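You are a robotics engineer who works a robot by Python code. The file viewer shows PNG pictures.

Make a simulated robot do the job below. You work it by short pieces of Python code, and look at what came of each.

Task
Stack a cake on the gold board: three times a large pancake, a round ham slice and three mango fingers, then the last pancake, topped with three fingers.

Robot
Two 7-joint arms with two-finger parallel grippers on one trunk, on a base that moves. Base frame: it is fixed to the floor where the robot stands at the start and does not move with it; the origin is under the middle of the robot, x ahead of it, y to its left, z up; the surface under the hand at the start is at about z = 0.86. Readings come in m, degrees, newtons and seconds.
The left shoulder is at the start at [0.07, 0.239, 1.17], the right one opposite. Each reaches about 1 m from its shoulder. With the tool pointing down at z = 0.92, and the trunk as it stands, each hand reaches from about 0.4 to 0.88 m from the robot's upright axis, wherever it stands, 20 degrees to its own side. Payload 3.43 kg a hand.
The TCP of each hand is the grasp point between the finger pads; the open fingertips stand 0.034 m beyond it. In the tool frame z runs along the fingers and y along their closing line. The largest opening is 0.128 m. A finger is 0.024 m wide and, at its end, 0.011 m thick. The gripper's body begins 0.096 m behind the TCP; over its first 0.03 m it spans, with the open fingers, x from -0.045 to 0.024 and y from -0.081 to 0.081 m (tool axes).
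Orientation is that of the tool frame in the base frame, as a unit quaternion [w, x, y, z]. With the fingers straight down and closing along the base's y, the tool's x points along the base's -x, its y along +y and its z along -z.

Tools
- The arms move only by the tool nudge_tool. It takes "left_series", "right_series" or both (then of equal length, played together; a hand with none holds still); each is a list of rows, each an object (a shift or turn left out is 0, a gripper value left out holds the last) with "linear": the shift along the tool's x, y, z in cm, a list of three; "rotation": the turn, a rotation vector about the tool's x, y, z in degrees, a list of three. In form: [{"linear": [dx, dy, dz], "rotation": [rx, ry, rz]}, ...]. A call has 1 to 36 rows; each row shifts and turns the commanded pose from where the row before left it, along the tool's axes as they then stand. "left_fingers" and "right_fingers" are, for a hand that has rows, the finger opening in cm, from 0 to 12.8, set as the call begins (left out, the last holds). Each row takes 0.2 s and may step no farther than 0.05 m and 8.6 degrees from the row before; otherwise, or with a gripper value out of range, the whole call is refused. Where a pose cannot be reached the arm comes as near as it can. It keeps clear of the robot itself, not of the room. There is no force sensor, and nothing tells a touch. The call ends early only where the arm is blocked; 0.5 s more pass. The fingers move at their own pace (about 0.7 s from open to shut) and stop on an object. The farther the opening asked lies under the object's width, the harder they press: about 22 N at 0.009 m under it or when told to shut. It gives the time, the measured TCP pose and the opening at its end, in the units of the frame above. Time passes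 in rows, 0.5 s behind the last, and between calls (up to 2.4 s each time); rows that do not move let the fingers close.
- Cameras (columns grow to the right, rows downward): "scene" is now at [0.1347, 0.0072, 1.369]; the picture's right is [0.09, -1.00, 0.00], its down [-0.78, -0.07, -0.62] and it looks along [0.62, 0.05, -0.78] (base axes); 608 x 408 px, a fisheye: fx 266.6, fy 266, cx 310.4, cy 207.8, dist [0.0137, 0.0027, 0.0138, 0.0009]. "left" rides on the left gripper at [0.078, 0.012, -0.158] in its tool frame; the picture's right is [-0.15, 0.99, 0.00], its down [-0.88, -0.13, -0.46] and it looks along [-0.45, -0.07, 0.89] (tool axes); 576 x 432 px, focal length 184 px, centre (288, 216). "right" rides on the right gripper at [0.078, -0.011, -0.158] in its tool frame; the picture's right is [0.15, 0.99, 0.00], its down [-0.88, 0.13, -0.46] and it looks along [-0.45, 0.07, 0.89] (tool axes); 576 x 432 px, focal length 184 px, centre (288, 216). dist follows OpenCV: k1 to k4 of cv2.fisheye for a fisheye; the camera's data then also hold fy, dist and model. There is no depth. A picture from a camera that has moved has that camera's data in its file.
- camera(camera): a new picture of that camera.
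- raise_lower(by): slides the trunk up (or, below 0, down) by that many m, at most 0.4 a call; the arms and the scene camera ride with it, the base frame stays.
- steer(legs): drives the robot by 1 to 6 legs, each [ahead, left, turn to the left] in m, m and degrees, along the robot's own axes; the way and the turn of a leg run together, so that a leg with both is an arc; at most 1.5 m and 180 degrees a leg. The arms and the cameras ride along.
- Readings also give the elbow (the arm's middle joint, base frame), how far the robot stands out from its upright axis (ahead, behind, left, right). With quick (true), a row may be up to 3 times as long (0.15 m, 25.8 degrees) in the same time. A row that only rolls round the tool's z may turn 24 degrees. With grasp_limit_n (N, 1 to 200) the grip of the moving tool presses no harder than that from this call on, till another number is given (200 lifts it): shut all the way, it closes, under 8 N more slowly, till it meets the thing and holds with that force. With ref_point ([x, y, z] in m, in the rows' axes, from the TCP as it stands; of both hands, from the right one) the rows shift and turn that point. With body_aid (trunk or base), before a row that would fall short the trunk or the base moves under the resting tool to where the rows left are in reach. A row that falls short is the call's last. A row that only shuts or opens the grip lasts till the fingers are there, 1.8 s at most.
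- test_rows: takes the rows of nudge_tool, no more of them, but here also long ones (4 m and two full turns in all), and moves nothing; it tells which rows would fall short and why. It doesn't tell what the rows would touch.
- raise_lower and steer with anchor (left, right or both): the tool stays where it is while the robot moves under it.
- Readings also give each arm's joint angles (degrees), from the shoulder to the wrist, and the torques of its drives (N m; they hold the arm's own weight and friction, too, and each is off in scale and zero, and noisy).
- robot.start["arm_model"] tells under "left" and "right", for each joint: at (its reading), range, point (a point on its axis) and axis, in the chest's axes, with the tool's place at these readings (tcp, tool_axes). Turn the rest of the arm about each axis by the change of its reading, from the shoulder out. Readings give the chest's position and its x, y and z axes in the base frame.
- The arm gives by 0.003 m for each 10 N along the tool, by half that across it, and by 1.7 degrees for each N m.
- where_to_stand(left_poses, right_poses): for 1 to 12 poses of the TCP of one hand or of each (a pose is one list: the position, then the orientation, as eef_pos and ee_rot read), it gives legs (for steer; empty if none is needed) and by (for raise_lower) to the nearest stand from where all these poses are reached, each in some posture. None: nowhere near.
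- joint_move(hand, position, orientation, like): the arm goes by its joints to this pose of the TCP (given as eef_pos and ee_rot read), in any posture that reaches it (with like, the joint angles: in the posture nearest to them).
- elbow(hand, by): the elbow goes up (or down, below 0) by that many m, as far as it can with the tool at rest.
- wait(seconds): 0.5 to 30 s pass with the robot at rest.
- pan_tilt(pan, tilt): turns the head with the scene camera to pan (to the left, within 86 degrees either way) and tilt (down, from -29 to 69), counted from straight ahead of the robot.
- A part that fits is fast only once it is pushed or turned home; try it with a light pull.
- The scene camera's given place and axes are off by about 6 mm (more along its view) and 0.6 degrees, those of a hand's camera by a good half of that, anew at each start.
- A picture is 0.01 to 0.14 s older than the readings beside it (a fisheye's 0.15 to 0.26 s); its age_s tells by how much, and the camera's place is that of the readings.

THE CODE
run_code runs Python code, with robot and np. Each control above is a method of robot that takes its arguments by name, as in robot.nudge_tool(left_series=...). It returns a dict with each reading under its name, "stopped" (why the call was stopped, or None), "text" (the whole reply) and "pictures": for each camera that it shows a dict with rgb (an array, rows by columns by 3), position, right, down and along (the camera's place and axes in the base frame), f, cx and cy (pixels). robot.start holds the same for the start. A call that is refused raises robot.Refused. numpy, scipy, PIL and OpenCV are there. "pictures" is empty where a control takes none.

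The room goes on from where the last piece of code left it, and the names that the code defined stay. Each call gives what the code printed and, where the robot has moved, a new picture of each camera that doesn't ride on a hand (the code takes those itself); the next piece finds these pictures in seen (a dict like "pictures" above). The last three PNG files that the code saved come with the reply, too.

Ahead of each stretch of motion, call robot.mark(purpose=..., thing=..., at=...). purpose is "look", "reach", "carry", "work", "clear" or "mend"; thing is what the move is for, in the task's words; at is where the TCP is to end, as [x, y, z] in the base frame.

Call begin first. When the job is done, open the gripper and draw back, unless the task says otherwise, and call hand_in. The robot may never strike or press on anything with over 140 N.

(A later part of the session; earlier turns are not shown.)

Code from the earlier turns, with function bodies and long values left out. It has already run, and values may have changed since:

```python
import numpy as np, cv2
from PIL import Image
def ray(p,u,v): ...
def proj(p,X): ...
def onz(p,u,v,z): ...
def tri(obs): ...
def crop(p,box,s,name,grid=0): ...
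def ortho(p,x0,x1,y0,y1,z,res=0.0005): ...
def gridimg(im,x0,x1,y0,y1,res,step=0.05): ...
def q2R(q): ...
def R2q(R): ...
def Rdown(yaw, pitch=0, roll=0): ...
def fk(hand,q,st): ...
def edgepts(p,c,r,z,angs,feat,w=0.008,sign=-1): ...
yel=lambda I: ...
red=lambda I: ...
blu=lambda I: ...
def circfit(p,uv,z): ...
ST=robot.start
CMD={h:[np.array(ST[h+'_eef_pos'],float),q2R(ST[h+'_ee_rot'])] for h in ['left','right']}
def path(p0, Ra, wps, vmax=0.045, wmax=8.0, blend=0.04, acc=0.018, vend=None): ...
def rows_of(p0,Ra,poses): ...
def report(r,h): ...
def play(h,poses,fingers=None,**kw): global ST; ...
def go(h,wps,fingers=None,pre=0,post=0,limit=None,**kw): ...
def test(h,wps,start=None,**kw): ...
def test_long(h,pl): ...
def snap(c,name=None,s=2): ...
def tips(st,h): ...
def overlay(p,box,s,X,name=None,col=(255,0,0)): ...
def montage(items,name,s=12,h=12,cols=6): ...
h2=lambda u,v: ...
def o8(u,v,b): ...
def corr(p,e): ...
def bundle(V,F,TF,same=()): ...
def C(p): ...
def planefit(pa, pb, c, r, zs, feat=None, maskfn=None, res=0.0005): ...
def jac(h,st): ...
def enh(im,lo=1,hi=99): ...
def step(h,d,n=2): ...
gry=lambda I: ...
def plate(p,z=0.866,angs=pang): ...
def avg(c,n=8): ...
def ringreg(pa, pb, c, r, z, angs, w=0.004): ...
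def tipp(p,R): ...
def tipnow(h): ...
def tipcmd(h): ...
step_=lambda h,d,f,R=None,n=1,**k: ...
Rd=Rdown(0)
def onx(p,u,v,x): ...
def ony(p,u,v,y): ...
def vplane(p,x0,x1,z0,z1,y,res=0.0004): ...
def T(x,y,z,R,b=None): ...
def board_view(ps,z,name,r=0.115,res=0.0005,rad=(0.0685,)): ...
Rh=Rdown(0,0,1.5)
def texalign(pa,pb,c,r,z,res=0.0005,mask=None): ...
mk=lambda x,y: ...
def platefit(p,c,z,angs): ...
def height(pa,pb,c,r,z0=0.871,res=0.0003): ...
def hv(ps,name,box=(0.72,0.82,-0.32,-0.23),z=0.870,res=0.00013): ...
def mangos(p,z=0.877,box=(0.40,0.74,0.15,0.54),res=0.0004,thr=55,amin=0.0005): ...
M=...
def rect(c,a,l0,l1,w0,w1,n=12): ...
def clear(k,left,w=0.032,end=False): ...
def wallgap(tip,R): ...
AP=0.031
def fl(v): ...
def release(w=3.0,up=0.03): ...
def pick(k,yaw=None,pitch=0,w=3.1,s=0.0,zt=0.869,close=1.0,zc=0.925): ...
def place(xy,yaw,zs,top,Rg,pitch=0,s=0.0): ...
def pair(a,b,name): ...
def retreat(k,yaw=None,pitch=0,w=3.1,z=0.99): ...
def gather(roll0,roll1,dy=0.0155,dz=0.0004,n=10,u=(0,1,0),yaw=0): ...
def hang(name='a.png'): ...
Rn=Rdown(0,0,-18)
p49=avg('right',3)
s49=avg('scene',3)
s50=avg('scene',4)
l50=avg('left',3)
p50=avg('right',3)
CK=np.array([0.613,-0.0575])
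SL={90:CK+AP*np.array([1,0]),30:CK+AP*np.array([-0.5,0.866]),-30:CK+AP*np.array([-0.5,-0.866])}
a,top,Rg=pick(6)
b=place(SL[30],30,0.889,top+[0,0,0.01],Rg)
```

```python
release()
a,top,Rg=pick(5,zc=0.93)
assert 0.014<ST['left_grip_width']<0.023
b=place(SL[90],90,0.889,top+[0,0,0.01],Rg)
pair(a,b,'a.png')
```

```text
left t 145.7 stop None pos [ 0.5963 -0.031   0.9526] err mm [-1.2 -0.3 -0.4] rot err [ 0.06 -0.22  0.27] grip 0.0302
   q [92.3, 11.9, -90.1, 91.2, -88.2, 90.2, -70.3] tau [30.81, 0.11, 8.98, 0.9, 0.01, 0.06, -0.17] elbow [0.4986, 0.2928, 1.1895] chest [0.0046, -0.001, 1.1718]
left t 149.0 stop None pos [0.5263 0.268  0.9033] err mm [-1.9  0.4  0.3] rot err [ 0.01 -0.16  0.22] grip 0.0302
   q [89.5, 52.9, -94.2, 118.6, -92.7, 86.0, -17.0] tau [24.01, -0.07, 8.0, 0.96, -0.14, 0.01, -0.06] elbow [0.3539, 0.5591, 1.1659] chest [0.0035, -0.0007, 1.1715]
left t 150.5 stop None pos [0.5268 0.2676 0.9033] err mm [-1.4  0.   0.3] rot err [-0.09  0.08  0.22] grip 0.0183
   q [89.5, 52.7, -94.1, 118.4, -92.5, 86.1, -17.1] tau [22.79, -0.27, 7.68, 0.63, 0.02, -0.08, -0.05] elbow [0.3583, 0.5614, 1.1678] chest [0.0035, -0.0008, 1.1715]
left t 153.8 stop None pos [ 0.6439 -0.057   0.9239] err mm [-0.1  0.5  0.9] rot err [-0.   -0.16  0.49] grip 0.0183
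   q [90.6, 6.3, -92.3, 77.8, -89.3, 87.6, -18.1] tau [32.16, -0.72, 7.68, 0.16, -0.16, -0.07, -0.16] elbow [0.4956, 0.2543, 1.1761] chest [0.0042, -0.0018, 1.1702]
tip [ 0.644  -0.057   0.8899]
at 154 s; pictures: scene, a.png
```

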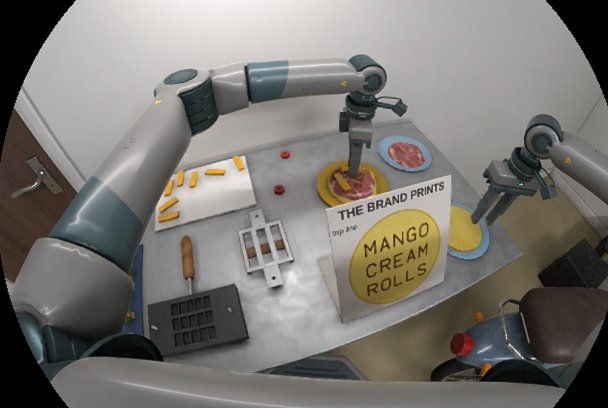

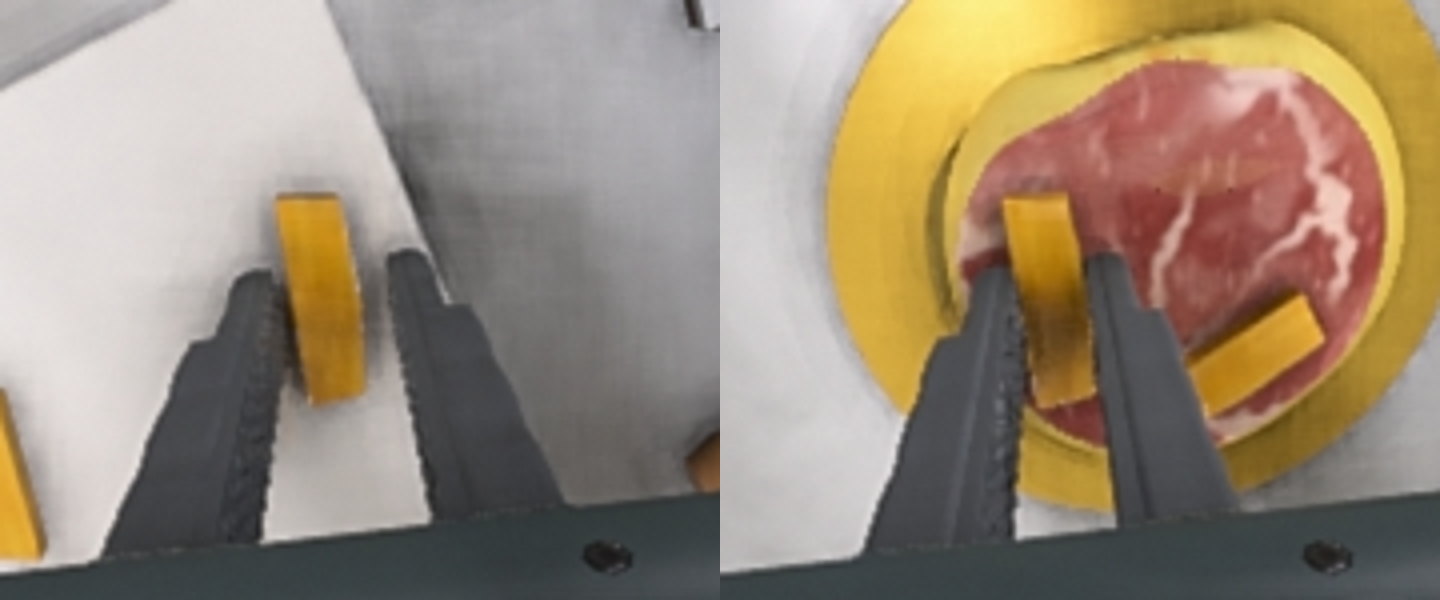

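```python
CMD['left'][0]=CMD['left'][0]+[-0.0008,0,0]
M[8]=(0.602,0.3823,15.7);M[9]=(0.6035,0.4283,23.3);M[10]=(0.568,0.4503,14.2);M[2]=(0.6735,0.2639,33.3);M[4]=(0.6335,0.3254,91);M[11]=(0.5065,0.4245,-41);M[12]=(0.4675,0.4057,112)
release(2.9)
print(wallgap((0.602,0.3823,0.87),Rdown(15.7,8)))
a,top,Rg=pick(8,pitch=8,w=2.9,zc=0.93)
assert 0.014<ST['left_grip_width']<0.023
b=place(SL[-30],-30,0.8895,top+[0,0,0.01],Rg,pitch=8)
pair(a,b,'a.png')
```

```text
left t 155.5 stop None pos [ 0.6434 -0.0576  0.9536] err mm [ 0.2 -0.1  0.6] rot err [-0.16 -0.16  0.  ] grip 0.0296
   q [92.8, 6.2, -90.9, 77.6, -87.4, 89.7, -18.6] tau [33.4, -0.03, 7.86, -1.11, -0.08, 0.09, -0.04] elbow [0.5038, 0.2517, 1.192] chest [0.0041, -0.0018, 1.1702]
33
left t 159.2 stop None pos [0.5953 0.3815 0.9041] err mm [-2.1  0.5 -0.2] rot err [-0.2  -0.02  0.3 ] grip 0.0296
   q [89.9, 60.7, -94.9, 107.7, -98.8, 81.4, -116.1] tau [21.74, -0.69, 8.53, -0.03, -0.3, -0.14, -0.07] elbow [0.305, 0.5967, 1.1683] chest [0.0048, 0.0003, 1.1725]
left t 160.2 stop None pos [0.5953 0.3812 0.9041] err mm [-2.1  0.2 -0.2] rot err [-0.09  0.11  0.2 ] grip 0.0187
   q [89.9, 60.6, -94.9, 107.7, -98.7, 81.5, -116.1] tau [23.04, 0.26, 7.87, -0.6, -0.11, -0.05, -0.18] elbow [0.3096, 0.5993, 1.1677] chest [0.0048, 0.0003, 1.1725]
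left t 164.2 stop None pos [ 0.5915 -0.0816  0.9253] err mm [-1.9  0.4  0.5] rot err [0.   0.05 0.25] grip 0.0187
   q [91.3, 8.2, -93.4, 93.4, -95.8, 82.1, -124.0] tau [30.68, -0.24, 8.88, 0.07, -0.37, -0.21, -0.03] elbow [0.5015, 0.2659, 1.1824] chest [0.0053, -0.0024, 1.1724]
tip [ 0.5956 -0.0839  0.8916]
at 164 s; pictures: scene, a.png
```

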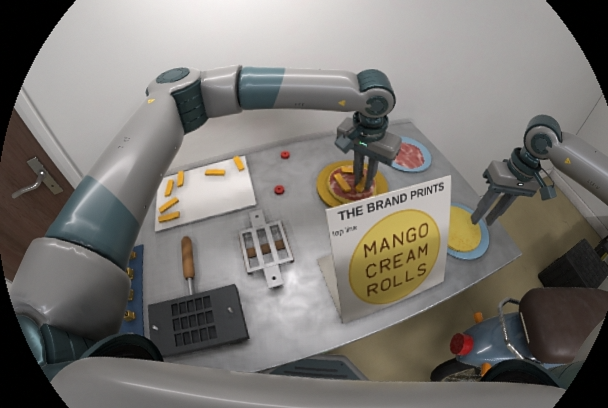

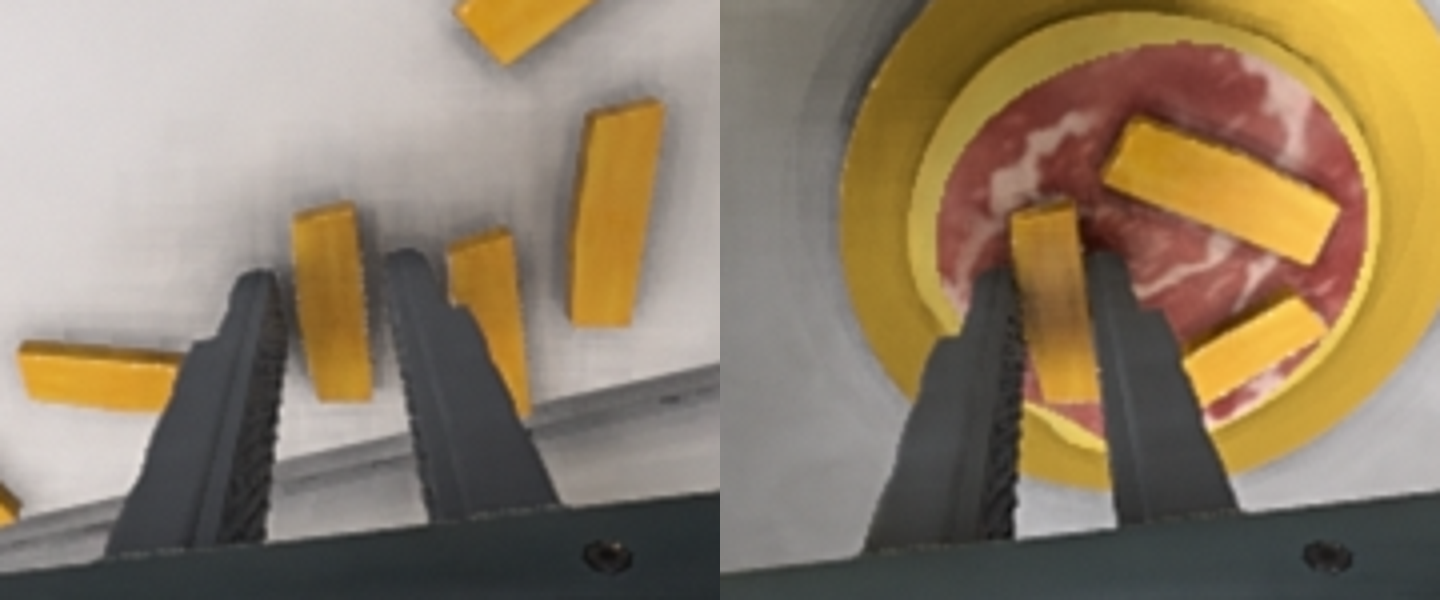

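```python
def retreat2(x,y,z,R,w=3.1):
    p,Rc=CMD['left'];e=T(x,y,z,R)
    robot.mark(purpose='clear',thing='mango finger',at=fl(e[0]))
    return go('left',[(p-Rc.apply([0,0,1])*0.055,Rc,0.03),e],fingers=w,pre=2,limit=10,acc=0.012)
retreat2(0.59,0.265,1.0,Rdown(12,3))
l51=avg('left',2); s51=avg('scene',3); board_view([s51,l51],0.894,'a.png',rad=(0.06,),res=0.00035)
Rg=Rdown(0,0,2.5)
robot.mark(purpose='reach',thing='large pancake',at=fl(tipp((0.497,-0.382,0.8695),Rg)))
t0=np.array(ST['right_joint torques'])
r=go('right',[T(0.497,-0.3812,0.8693,Rg)],vmax=0.012,acc=0.008,vend=0.0015)
print(tipnow('right'),np.array(ST['right_joint torques'])-t0)
p52=avg('right',3); crop(p52,(215,130,385,260),6,'b.png')
hv([p52],'c.png',box=(0.45,0.55,-0.43,-0.34),z=0.871)
```

```text
left t 167.8 stop None pos [0.5882 0.2643 1.035 ] err mm [-0.1 -0.3  1. ] rot err [-0.32 -0.03  0.39] grip 0.0311
   q [102.0, 47.9, -90.0, 107.1, -82.6, 94.8, -108.3] tau [24.99, -2.1, 8.31, -1.07, 0.06, 0.12, -0.13] elbow [0.3752, 0.535, 1.23] chest [0.0039, -0.0009, 1.1658]
right t 169.1 stop None pos [ 0.4981 -0.3831  0.9064] err mm [ 1.1 -0.4  3.1] rot err [ 0.14 -0.    0.23] grip 0.0357
   q [88.5, 69.4, -92.6, 119.1, -91.1, 84.6, -130.4] tau [15.41, 0.69, 4.73, 1.66, 0.14, -0.28, 0.07] elbow [0.2502, -0.6276, 1.1628] chest [0.0037, 0.0006, 1.1709]
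[ 0.4981 -0.3815  0.8724] [-3.45  1.18 -1.72 -0.56 -0.24 -0.14  0.  ]
at 169 s; pictures: scene, a.png, b.png, c.png
```

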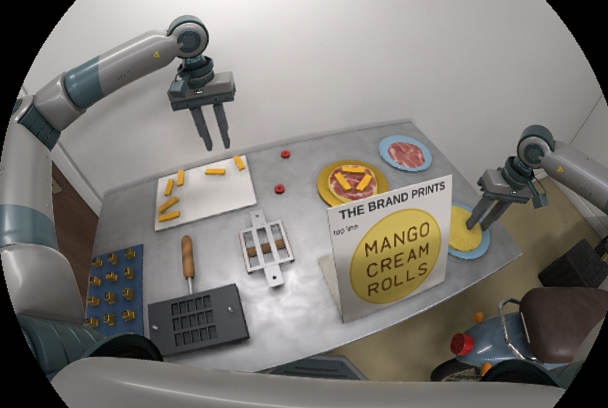

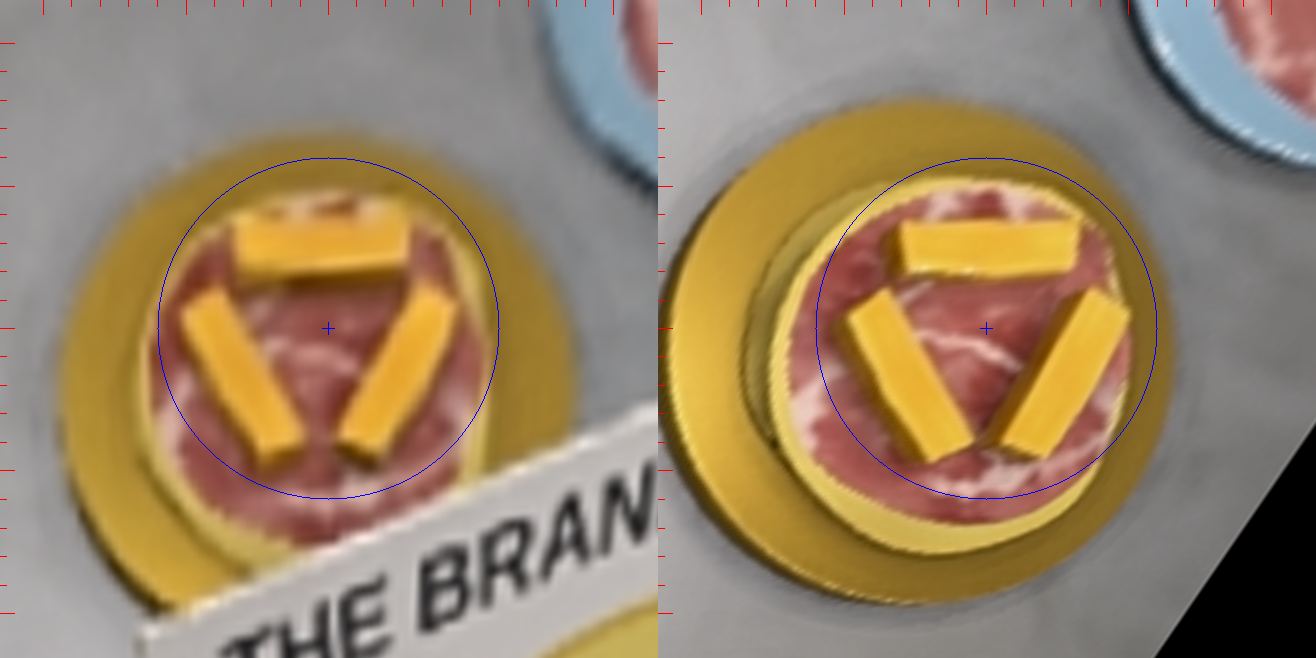

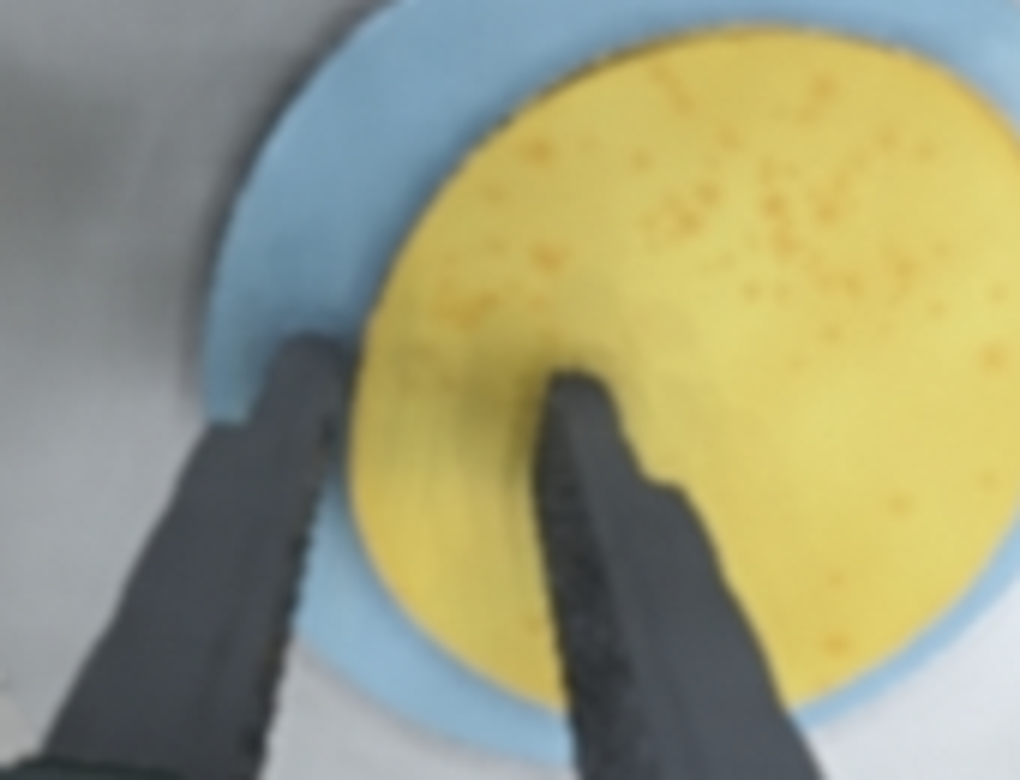

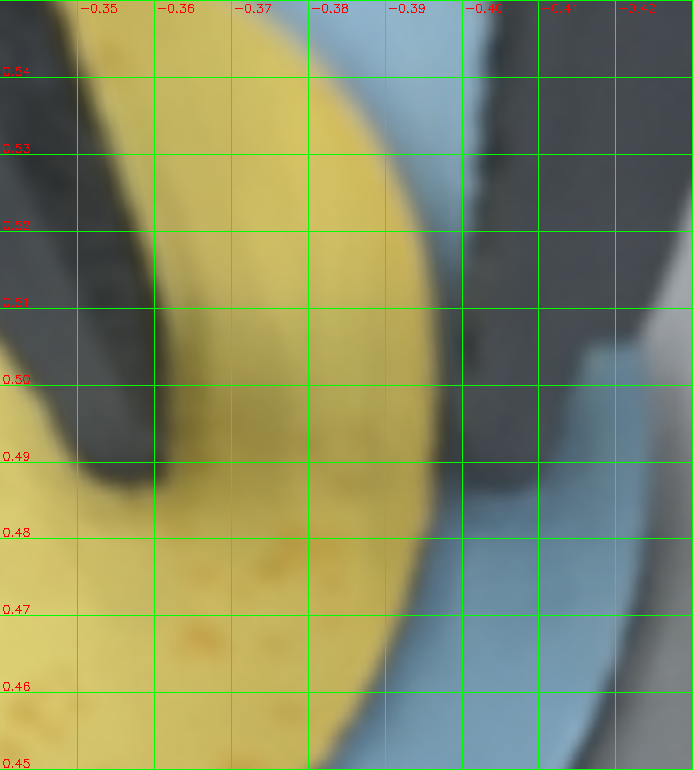

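```python
r=gather(2.4,4.0,dz=0.0009)
print(tipnow('right'))
p53=avg('right',3); crop(p53,(215,130,385,260),6,'b.png')
```

```text
right t 171.4 stop None pos [ 0.4956 -0.3686  0.9062] err mm [-1.4 -0.5  2.1] rot err [-0.1  -0.46 -0.02] grip 0.004
   q [88.0, 68.7, -92.0, 119.9, -90.5, 83.6, -128.9] tau [15.16, 0.21, 3.62, 3.22, 0.49, -0.47, 0.12] elbow [0.2557, -0.6252, 1.1626] chest [0.0035, 0.0006, 1.1708]
[ 0.4959 -0.3663  0.8723]
at 171 s; pictures: scene, b.png
```

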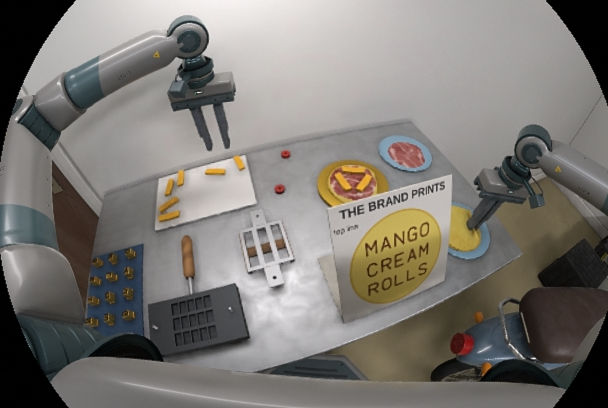

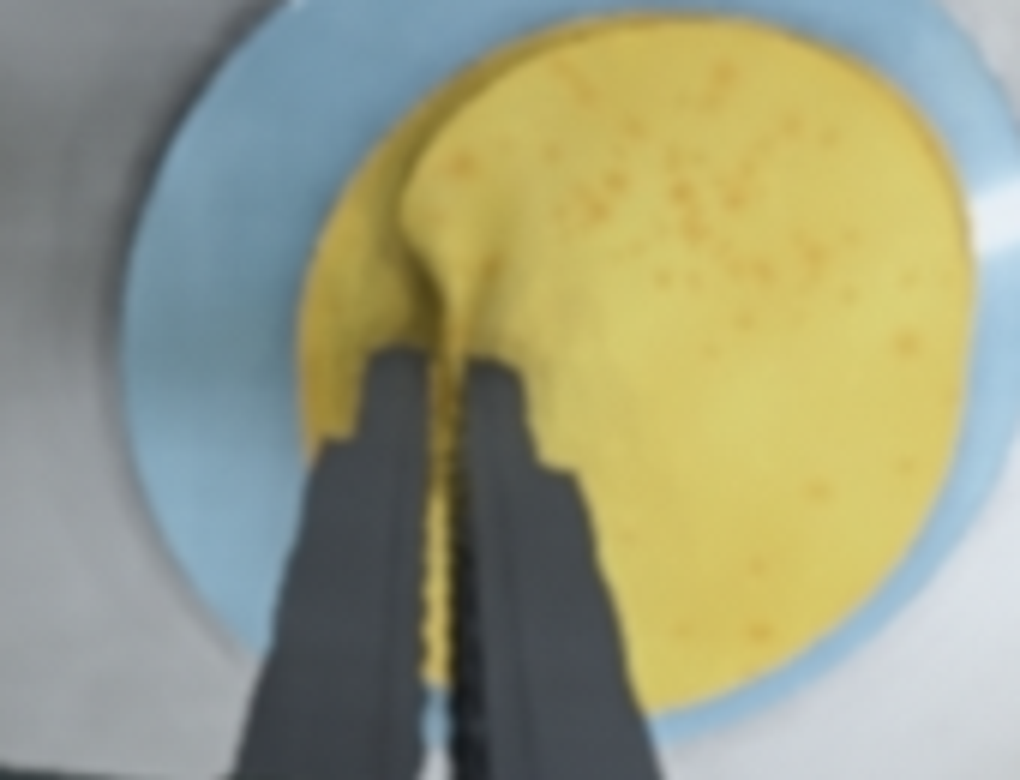

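```python
robot.mark(purpose='carry',thing='large pancake',at=[0.614,-0.09,0.945])
t=tipcmd('right')
wp=[T(t[0],t[1]+0.008,t[2]+0.04,Rd,0.03),T(0.499,-0.337,0.965,Rd,0.03),T(0.503,-0.327,1.028,Rd,0.03),T(0.614,-0.28,1.036,Rd,0.07),T(0.614,-0.06,1.032,Rd,0.05),T(0.614,0.012,1.012,Rd)]
r=go('right',wp,pre=1,vmax=0.03,acc=0.005,vend=0.008)
p54,s54,l54=hang()
```

```text
right t 177.4 stop None pos [0.6142 0.0116 1.0461] err mm [ 0.2 -0.4  0.1] rot err [0.11 0.   0.  ] grip 0.004
   q [100.3, 13.0, -87.5, 86.8, -80.4, 95.0, -105.4] tau [29.59, 0.72, 6.36, 1.15, 0.19, -0.27, 0.17] elbow [0.4874, -0.3029, 1.2473] chest [0.0051, 0.0012, 1.1712]
at 179 s; pictures: scene, a.png
```

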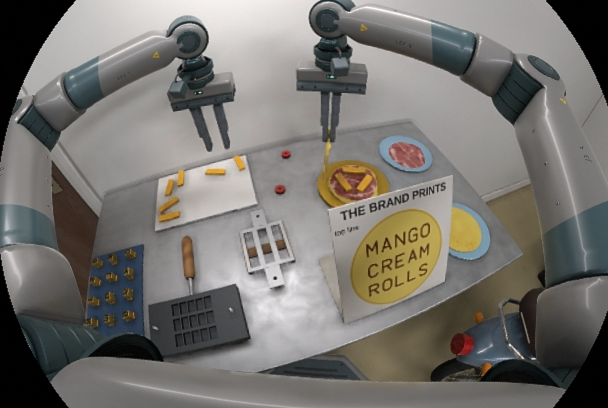

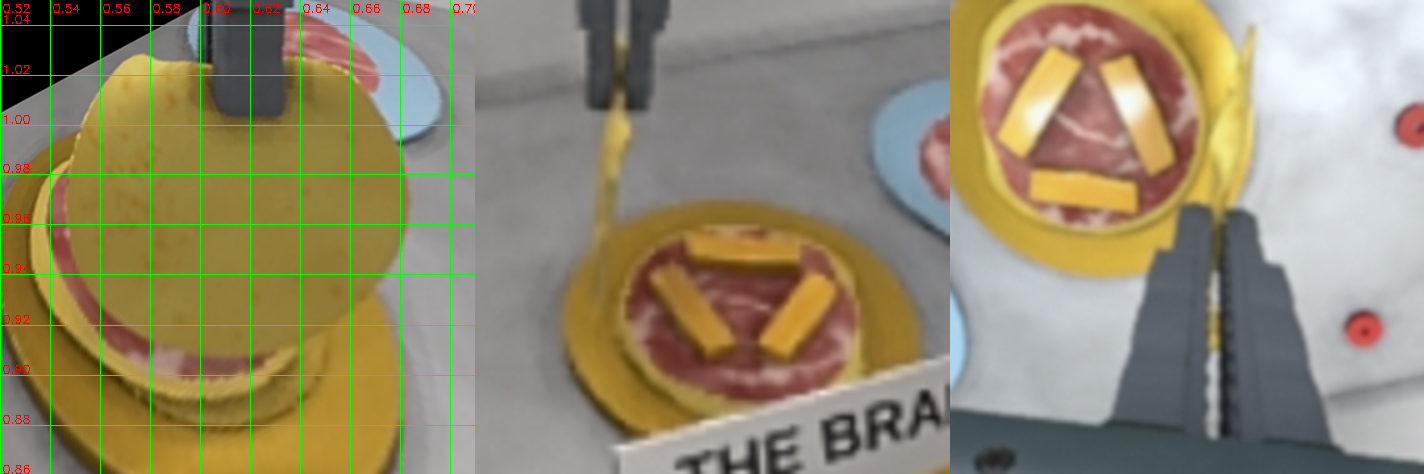

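```python
wp=[T(0.6135,0.004,0.993,Rd,0.01),T(0.6135,-0.013,0.979,Rd,0.015),T(0.6135,-0.062,0.943,Rdown(0,0,-7),0.03),T(0.6135,-0.097,0.915,Rn)]
r=go('right',wp,vmax=0.014,acc=0.006,vend=0.004)
p55=snap('right'); s55=snap('scene'); l55=snap('left'); board_view([p55,s55,l55],0.892,'a.png',res=0.00045); crop(p55,(165,110,385,270),5,'c.png')
```

```text
right t 181.6 stop None pos [ 0.612  -0.0858  0.948 ] err mm [-1.5  0.7  0.7] rot err [ 0.05 -0.04 -0.23] grip 0.004
   q [97.2, 16.3, -99.5, 91.9, -88.3, 99.5, -105.3] tau [29.63, -1.57, 6.02, 0.92, 0.06, 0.37, 0.08] elbow [0.4866, -0.3292, 1.2127] chest [0.0056, 0.0012, 1.1683]
at 182 s; pictures: scene, a.png, c.png
```

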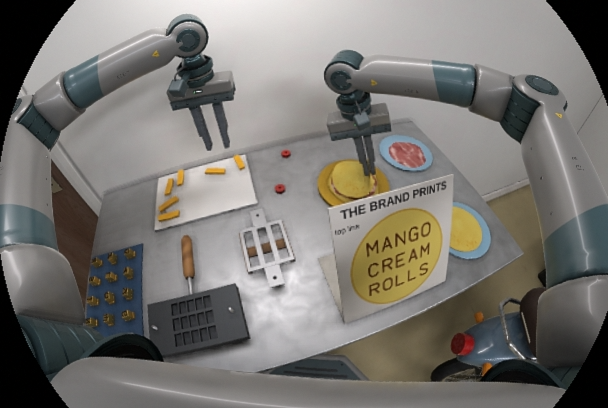

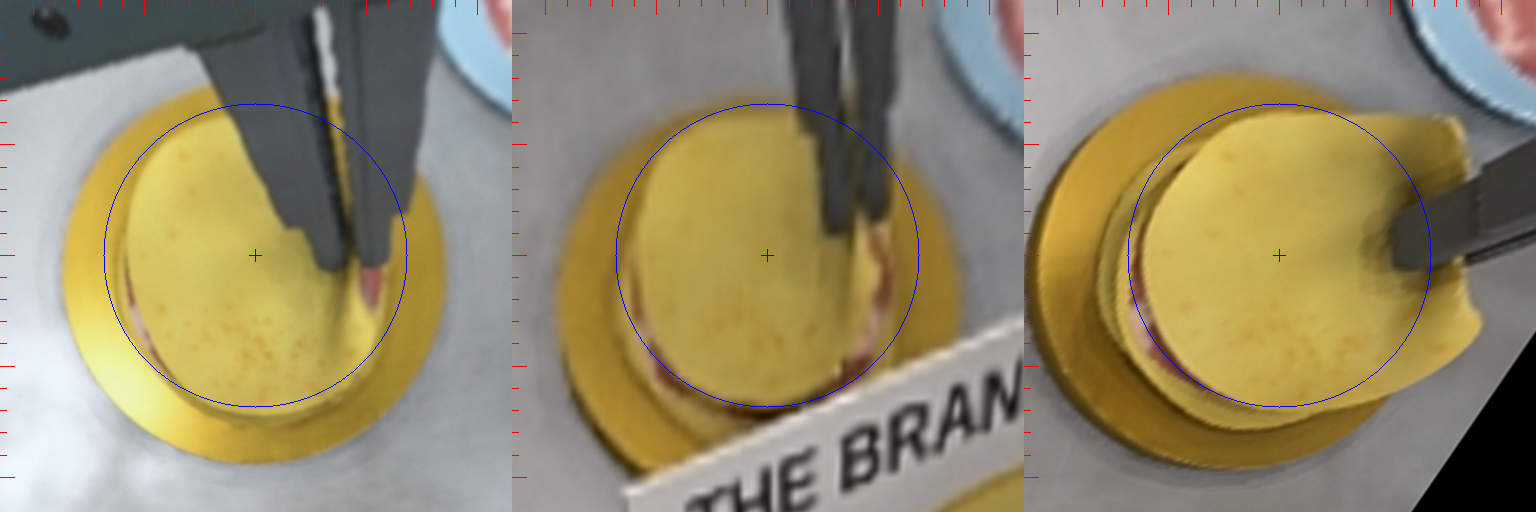

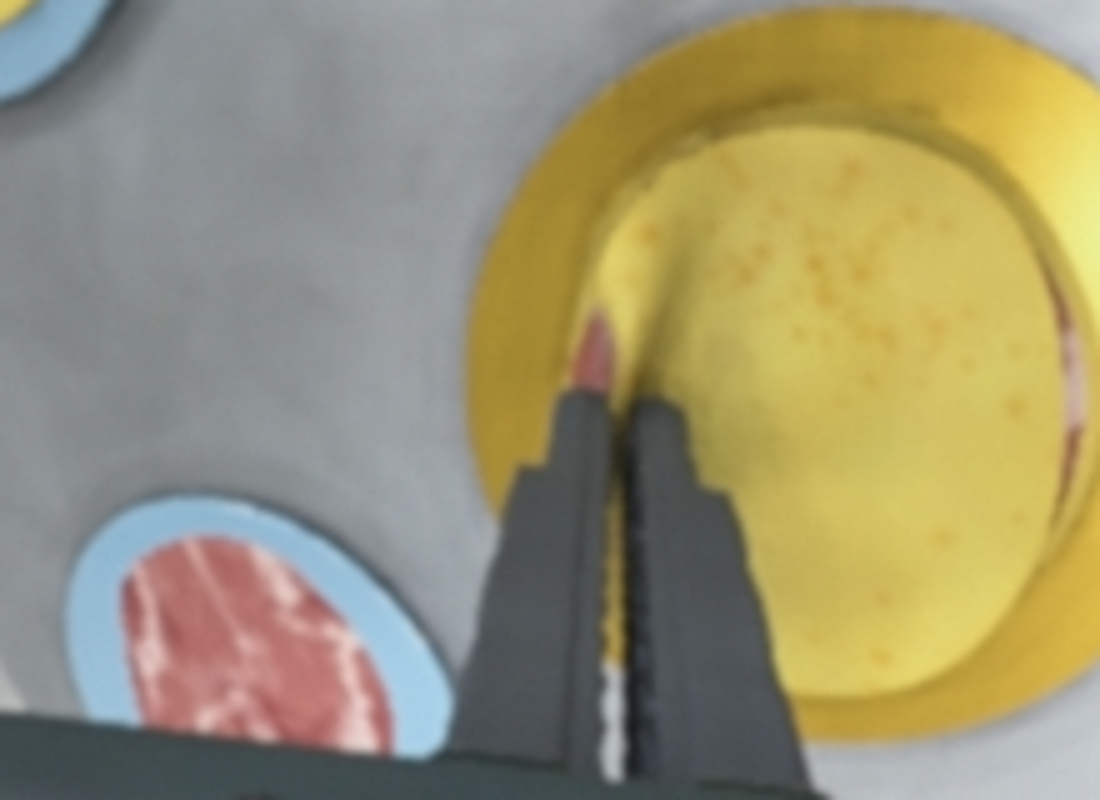

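```python
robot.mark(purpose='clear',thing='large pancake',at=[0.615,-0.11,0.98])
r=go('right',[T(0.614,-0.112,0.947,Rdown(0,0,-10))],fingers=2.8,pre=1,limit=200,vmax=0.02,acc=0.008)
p56=avg('right',3); s56=avg('scene',3); l56=avg('left',2); board_view([p56,s56,l56],0.896,'a.png',res=0.00045); crop(p56,(175,110,385,260),6,'b.png')
Image.fromarray(gridimg(ortho(C(p56),0.68,0.87,-0.33,-0.14,0.868,0.0003),0.68,0.87,-0.33,-0.14,0.0003,0.05)).save('c.png')
```

```text
right t 183.4 stop None pos [ 0.6134 -0.1059  0.9803] err mm [-0.6  0.2 -0.2] rot err [-0.1  -0.13 -0.22] grip 0.0283
   q [98.6, 23.0, -95.1, 95.5, -85.6, 96.9, -107.9] tau [28.95, -0.78, 6.71, 1.37, 0.29, 0.07, 0.22] elbow [0.4706, -0.3777, 1.2259] chest [0.0056, 0.001, 1.1683]
at 183 s; pictures: scene, a.png, b.png, c.png
```

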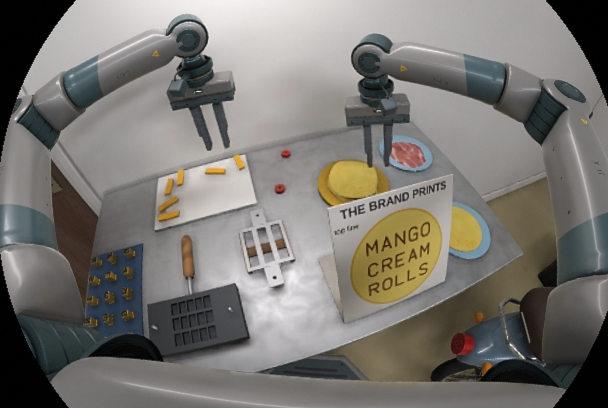

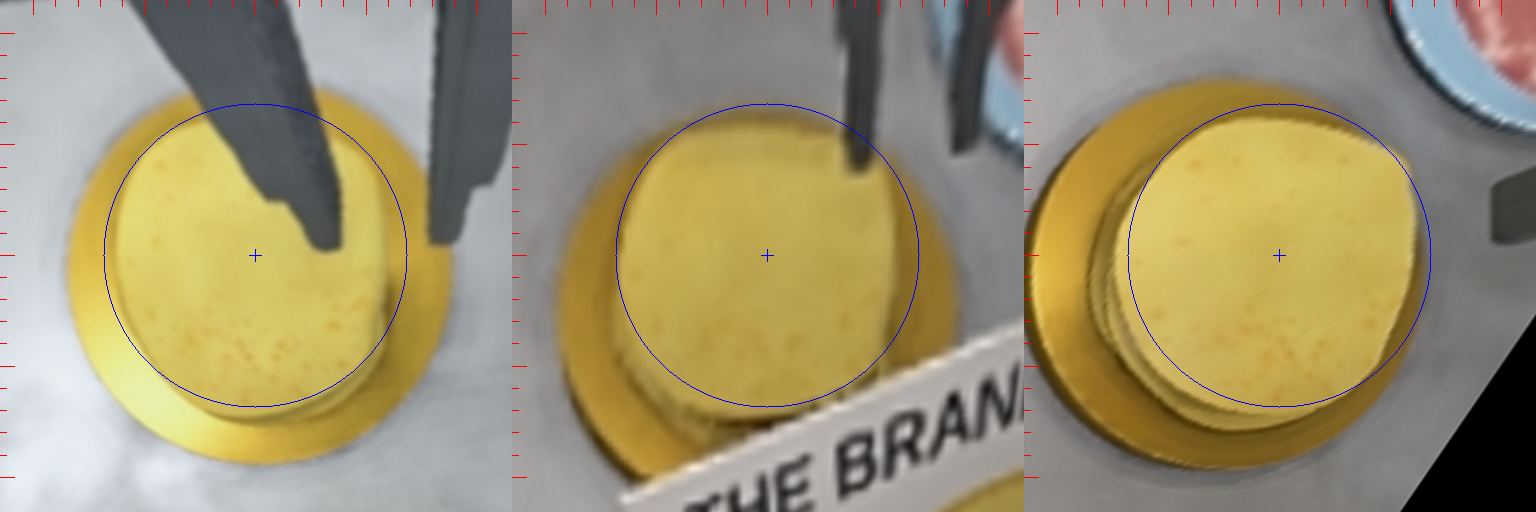

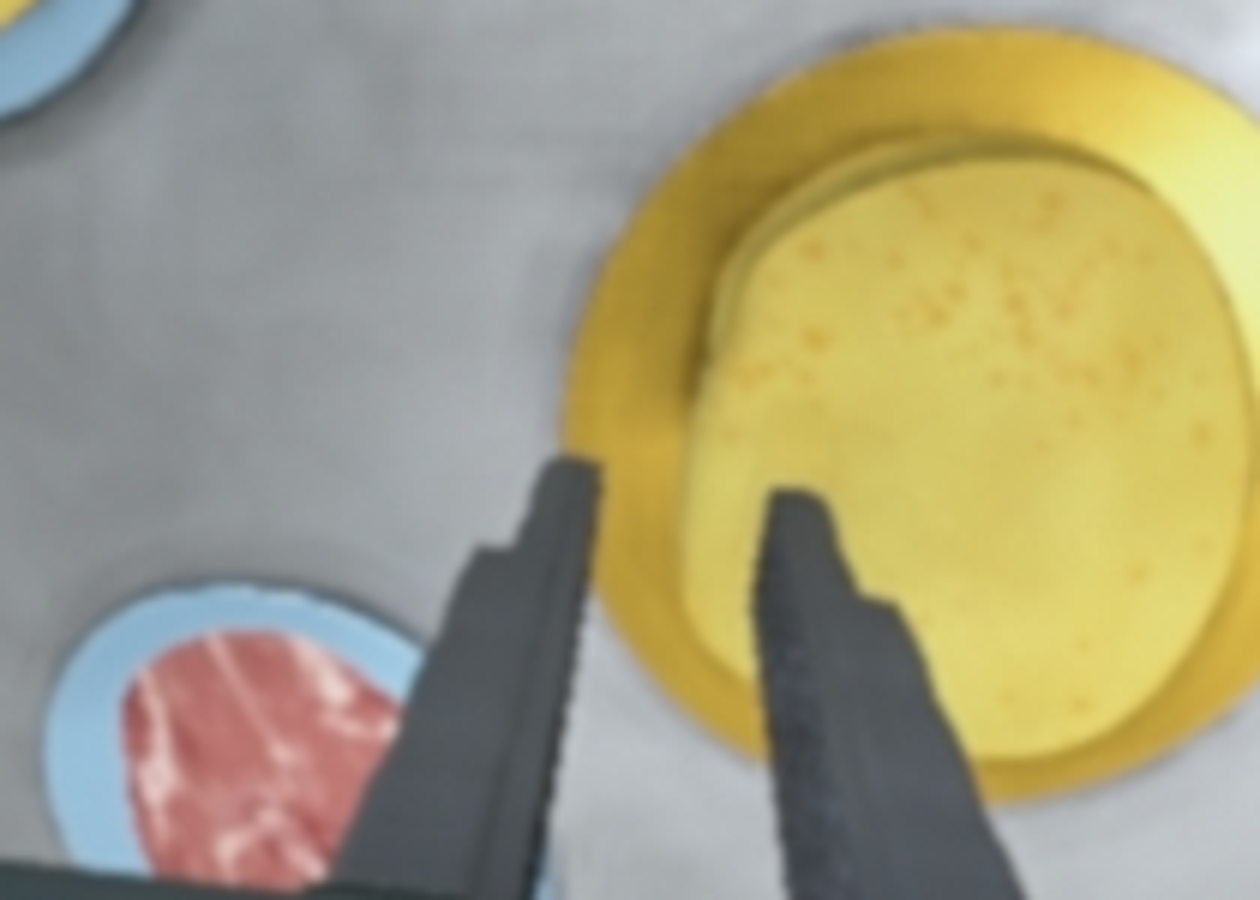

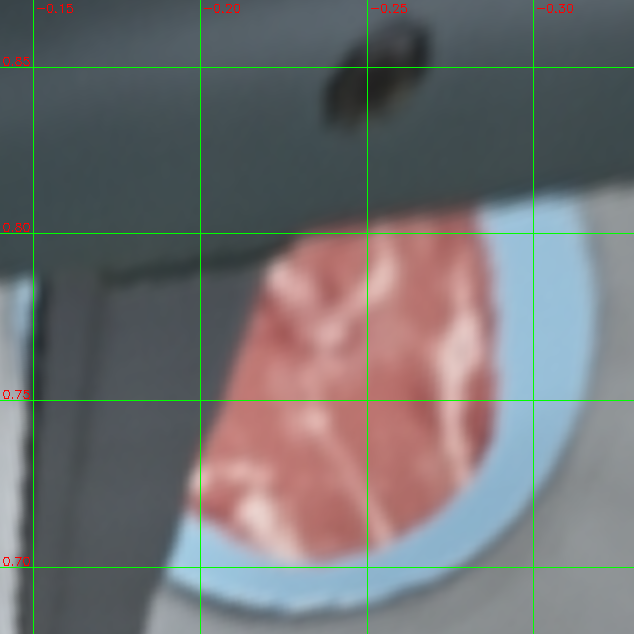

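```python
robot.mark(purpose='reach',thing='round ham slice',at=[0.762,-0.273,0.93])
r=go('right',[T(0.70,-0.21,0.948,Rdown(0,0,-2),0.08),T(0.760,-0.272,0.897,Rh)],fingers=3.4,vmax=0.04,acc=0.015,vend=0.01)
p57=avg('right',6); g=(np.clip(p57['rgb']/255.,0,1)**0.7*255).astype(np.uint8); crop({'rgb':g},(420,0,576,170),6,'a.png')
Image.fromarray(gridimg(ortho(C(p57),0.68,0.87,-0.33,-0.14,0.868,0.0002),0.68,0.87,-0.33,-0.14,0.0002,0.05)).save('b.png')
```

```text
right t 185.9 stop None pos [ 0.7609 -0.2744  0.9283] err mm [ 0.9 -1.5 -2.7] rot err [-0.01  0.    0.  ] grip 0.0343
   q [91.0, 31.4, -92.6, 64.0, -87.2, 87.4, -147.5] tau [32.56, -0.78, 5.46, 2.05, 0.28, -0.29, 0.13] elbow [0.4533, -0.4369, 1.1781] chest [0.0055, -0.0002, 1.1719]
at 186 s; pictures: scene, a.png, b.png
```

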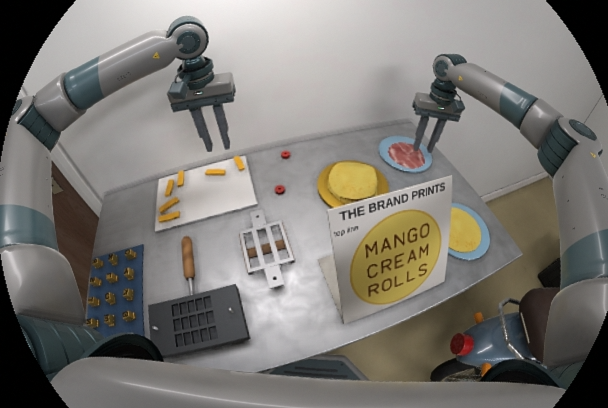

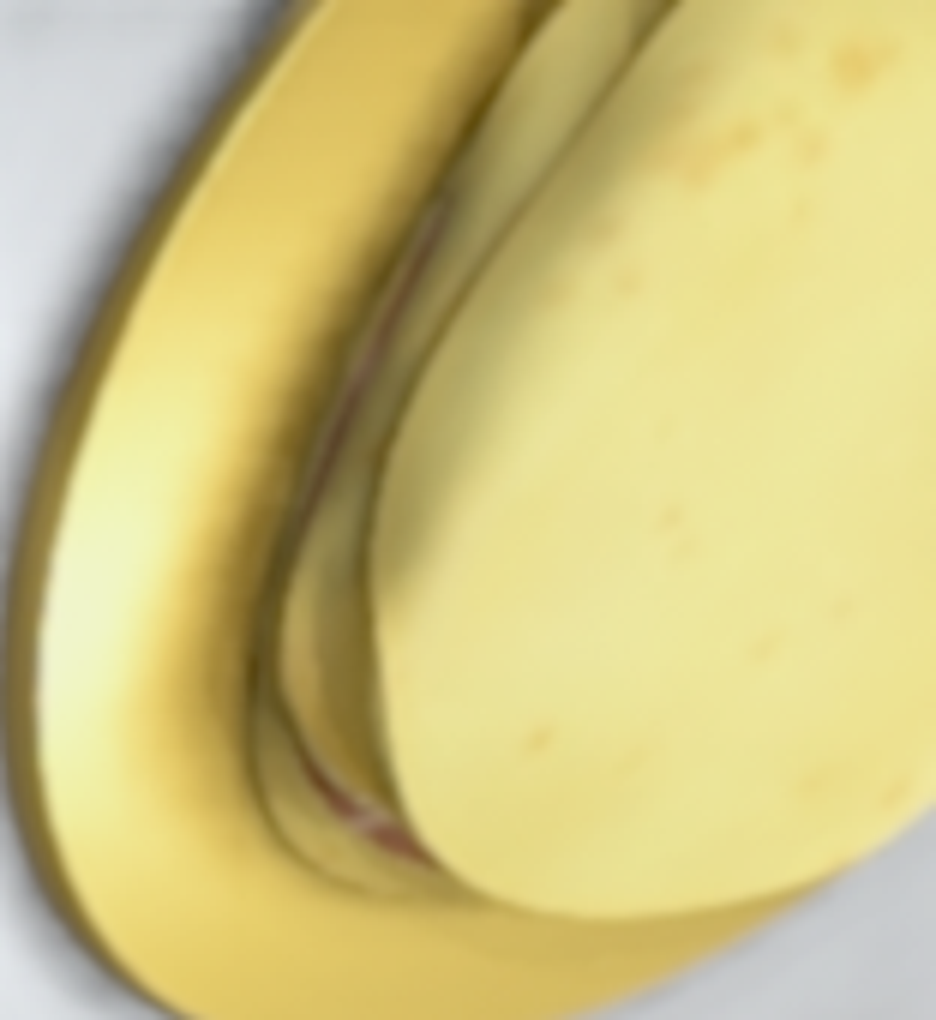

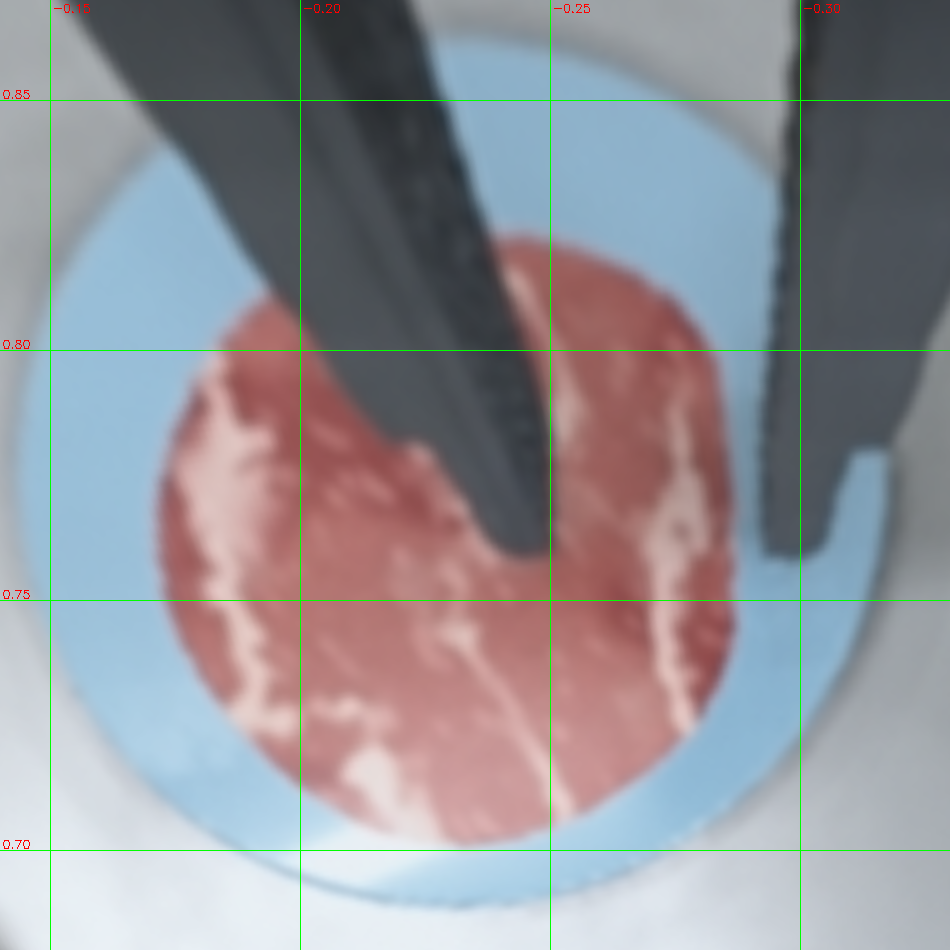

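```python
robot.mark(purpose='reach',thing='round ham slice',at=[0.762,-0.275,0.901])
t0=np.array(ST['right_joint torques'])
r=go('right',[T(0.7615,-0.274,0.867,Rh)],fingers=3.0,vmax=0.012,acc=0.008,vend=0.0015)
print(tipnow('right'),np.array(ST['right_joint torques'])-t0)
p58=avg('right',4); hv([p57,p58],'a.png',z=0.868)
```

```text
right t 187.4 stop None pos [ 0.7614 -0.2756  0.9033] err mm [-0.1 -0.7  2.3] rot err [-0.01  0.    0.  ] grip 0.0303
   q [88.9, 31.0, -92.9, 63.1, -88.1, 85.4, -148.1] tau [30.11, -1.35, 4.23, 1.76, 0.27, -0.3, 0.09] elbow [0.455, -0.4325, 1.1645] chest [0.005, -0.0001, 1.1719]
[ 0.7614 -0.2747  0.8693] [-2.45 -0.57 -1.23 -0.29 -0.01 -0.01 -0.04]
at 187 s; pictures: scene, a.png
```

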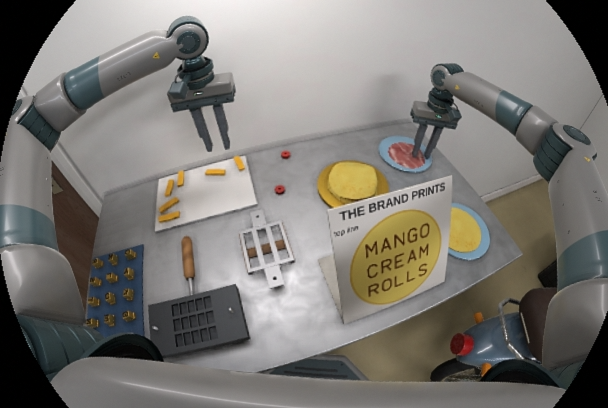

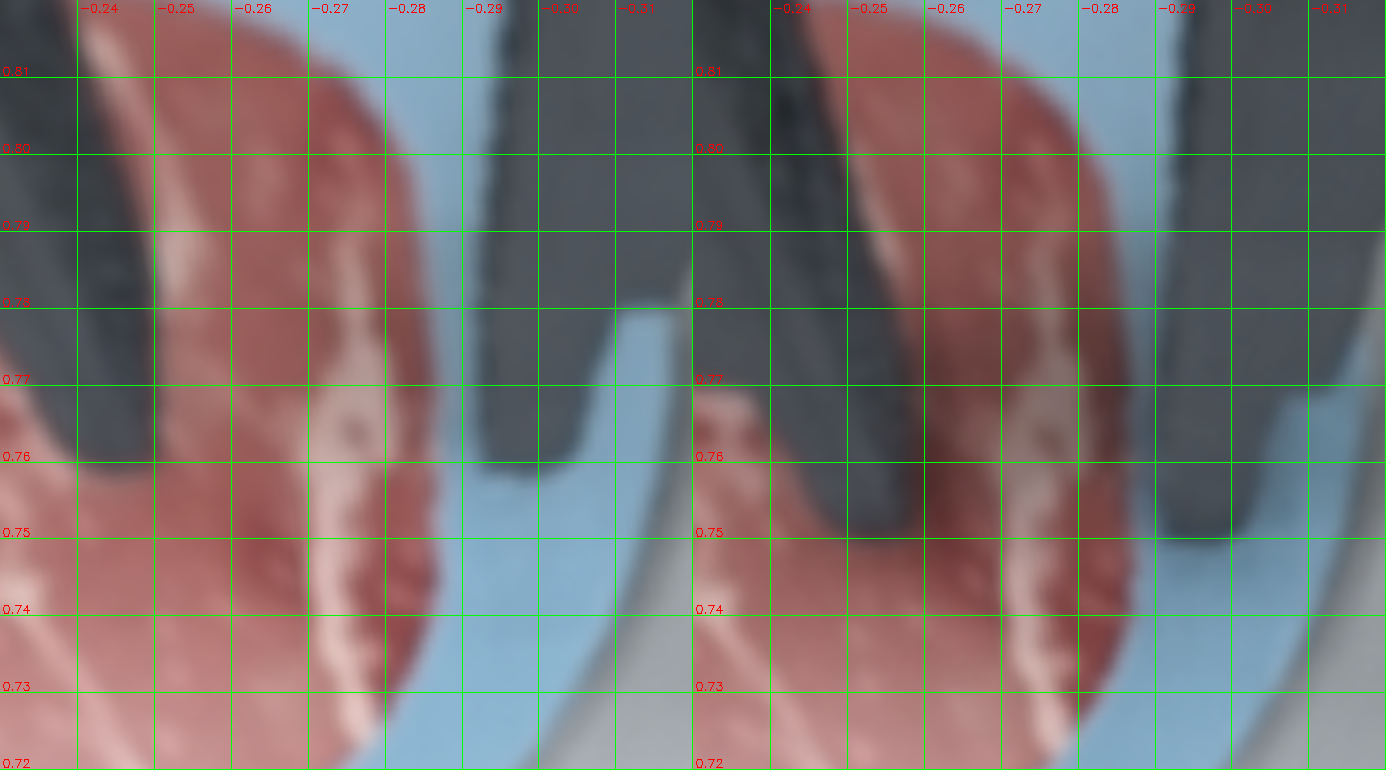

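```python
r=gather(1.7,3.2,dy=0.014,dz=0.0003,n=9)
print(tipnow('right'))
p59=avg('right',4); hv([p58,p59],'a.png',z=0.868); crop(p59,(235,130,385,260),6,'b.png')
```

```text
right t 189.5 stop None pos [ 0.7615 -0.2635  0.9046] err mm [ 0.  -1.6  3.4] rot err [0.01 0.11 0.  ] grip 0.0001
   q [88.5, 30.4, -92.1, 62.7, -87.2, 85.0, -147.9] tau [29.22, -0.44, 4.16, 2.55, 0.49, -0.39, 0.14] elbow [0.4565, -0.429, 1.1618] chest [0.005, -0.0, 1.1719]
[ 0.7614 -0.2616  0.8707]
at 190 s; pictures: scene, a.png, b.png
```

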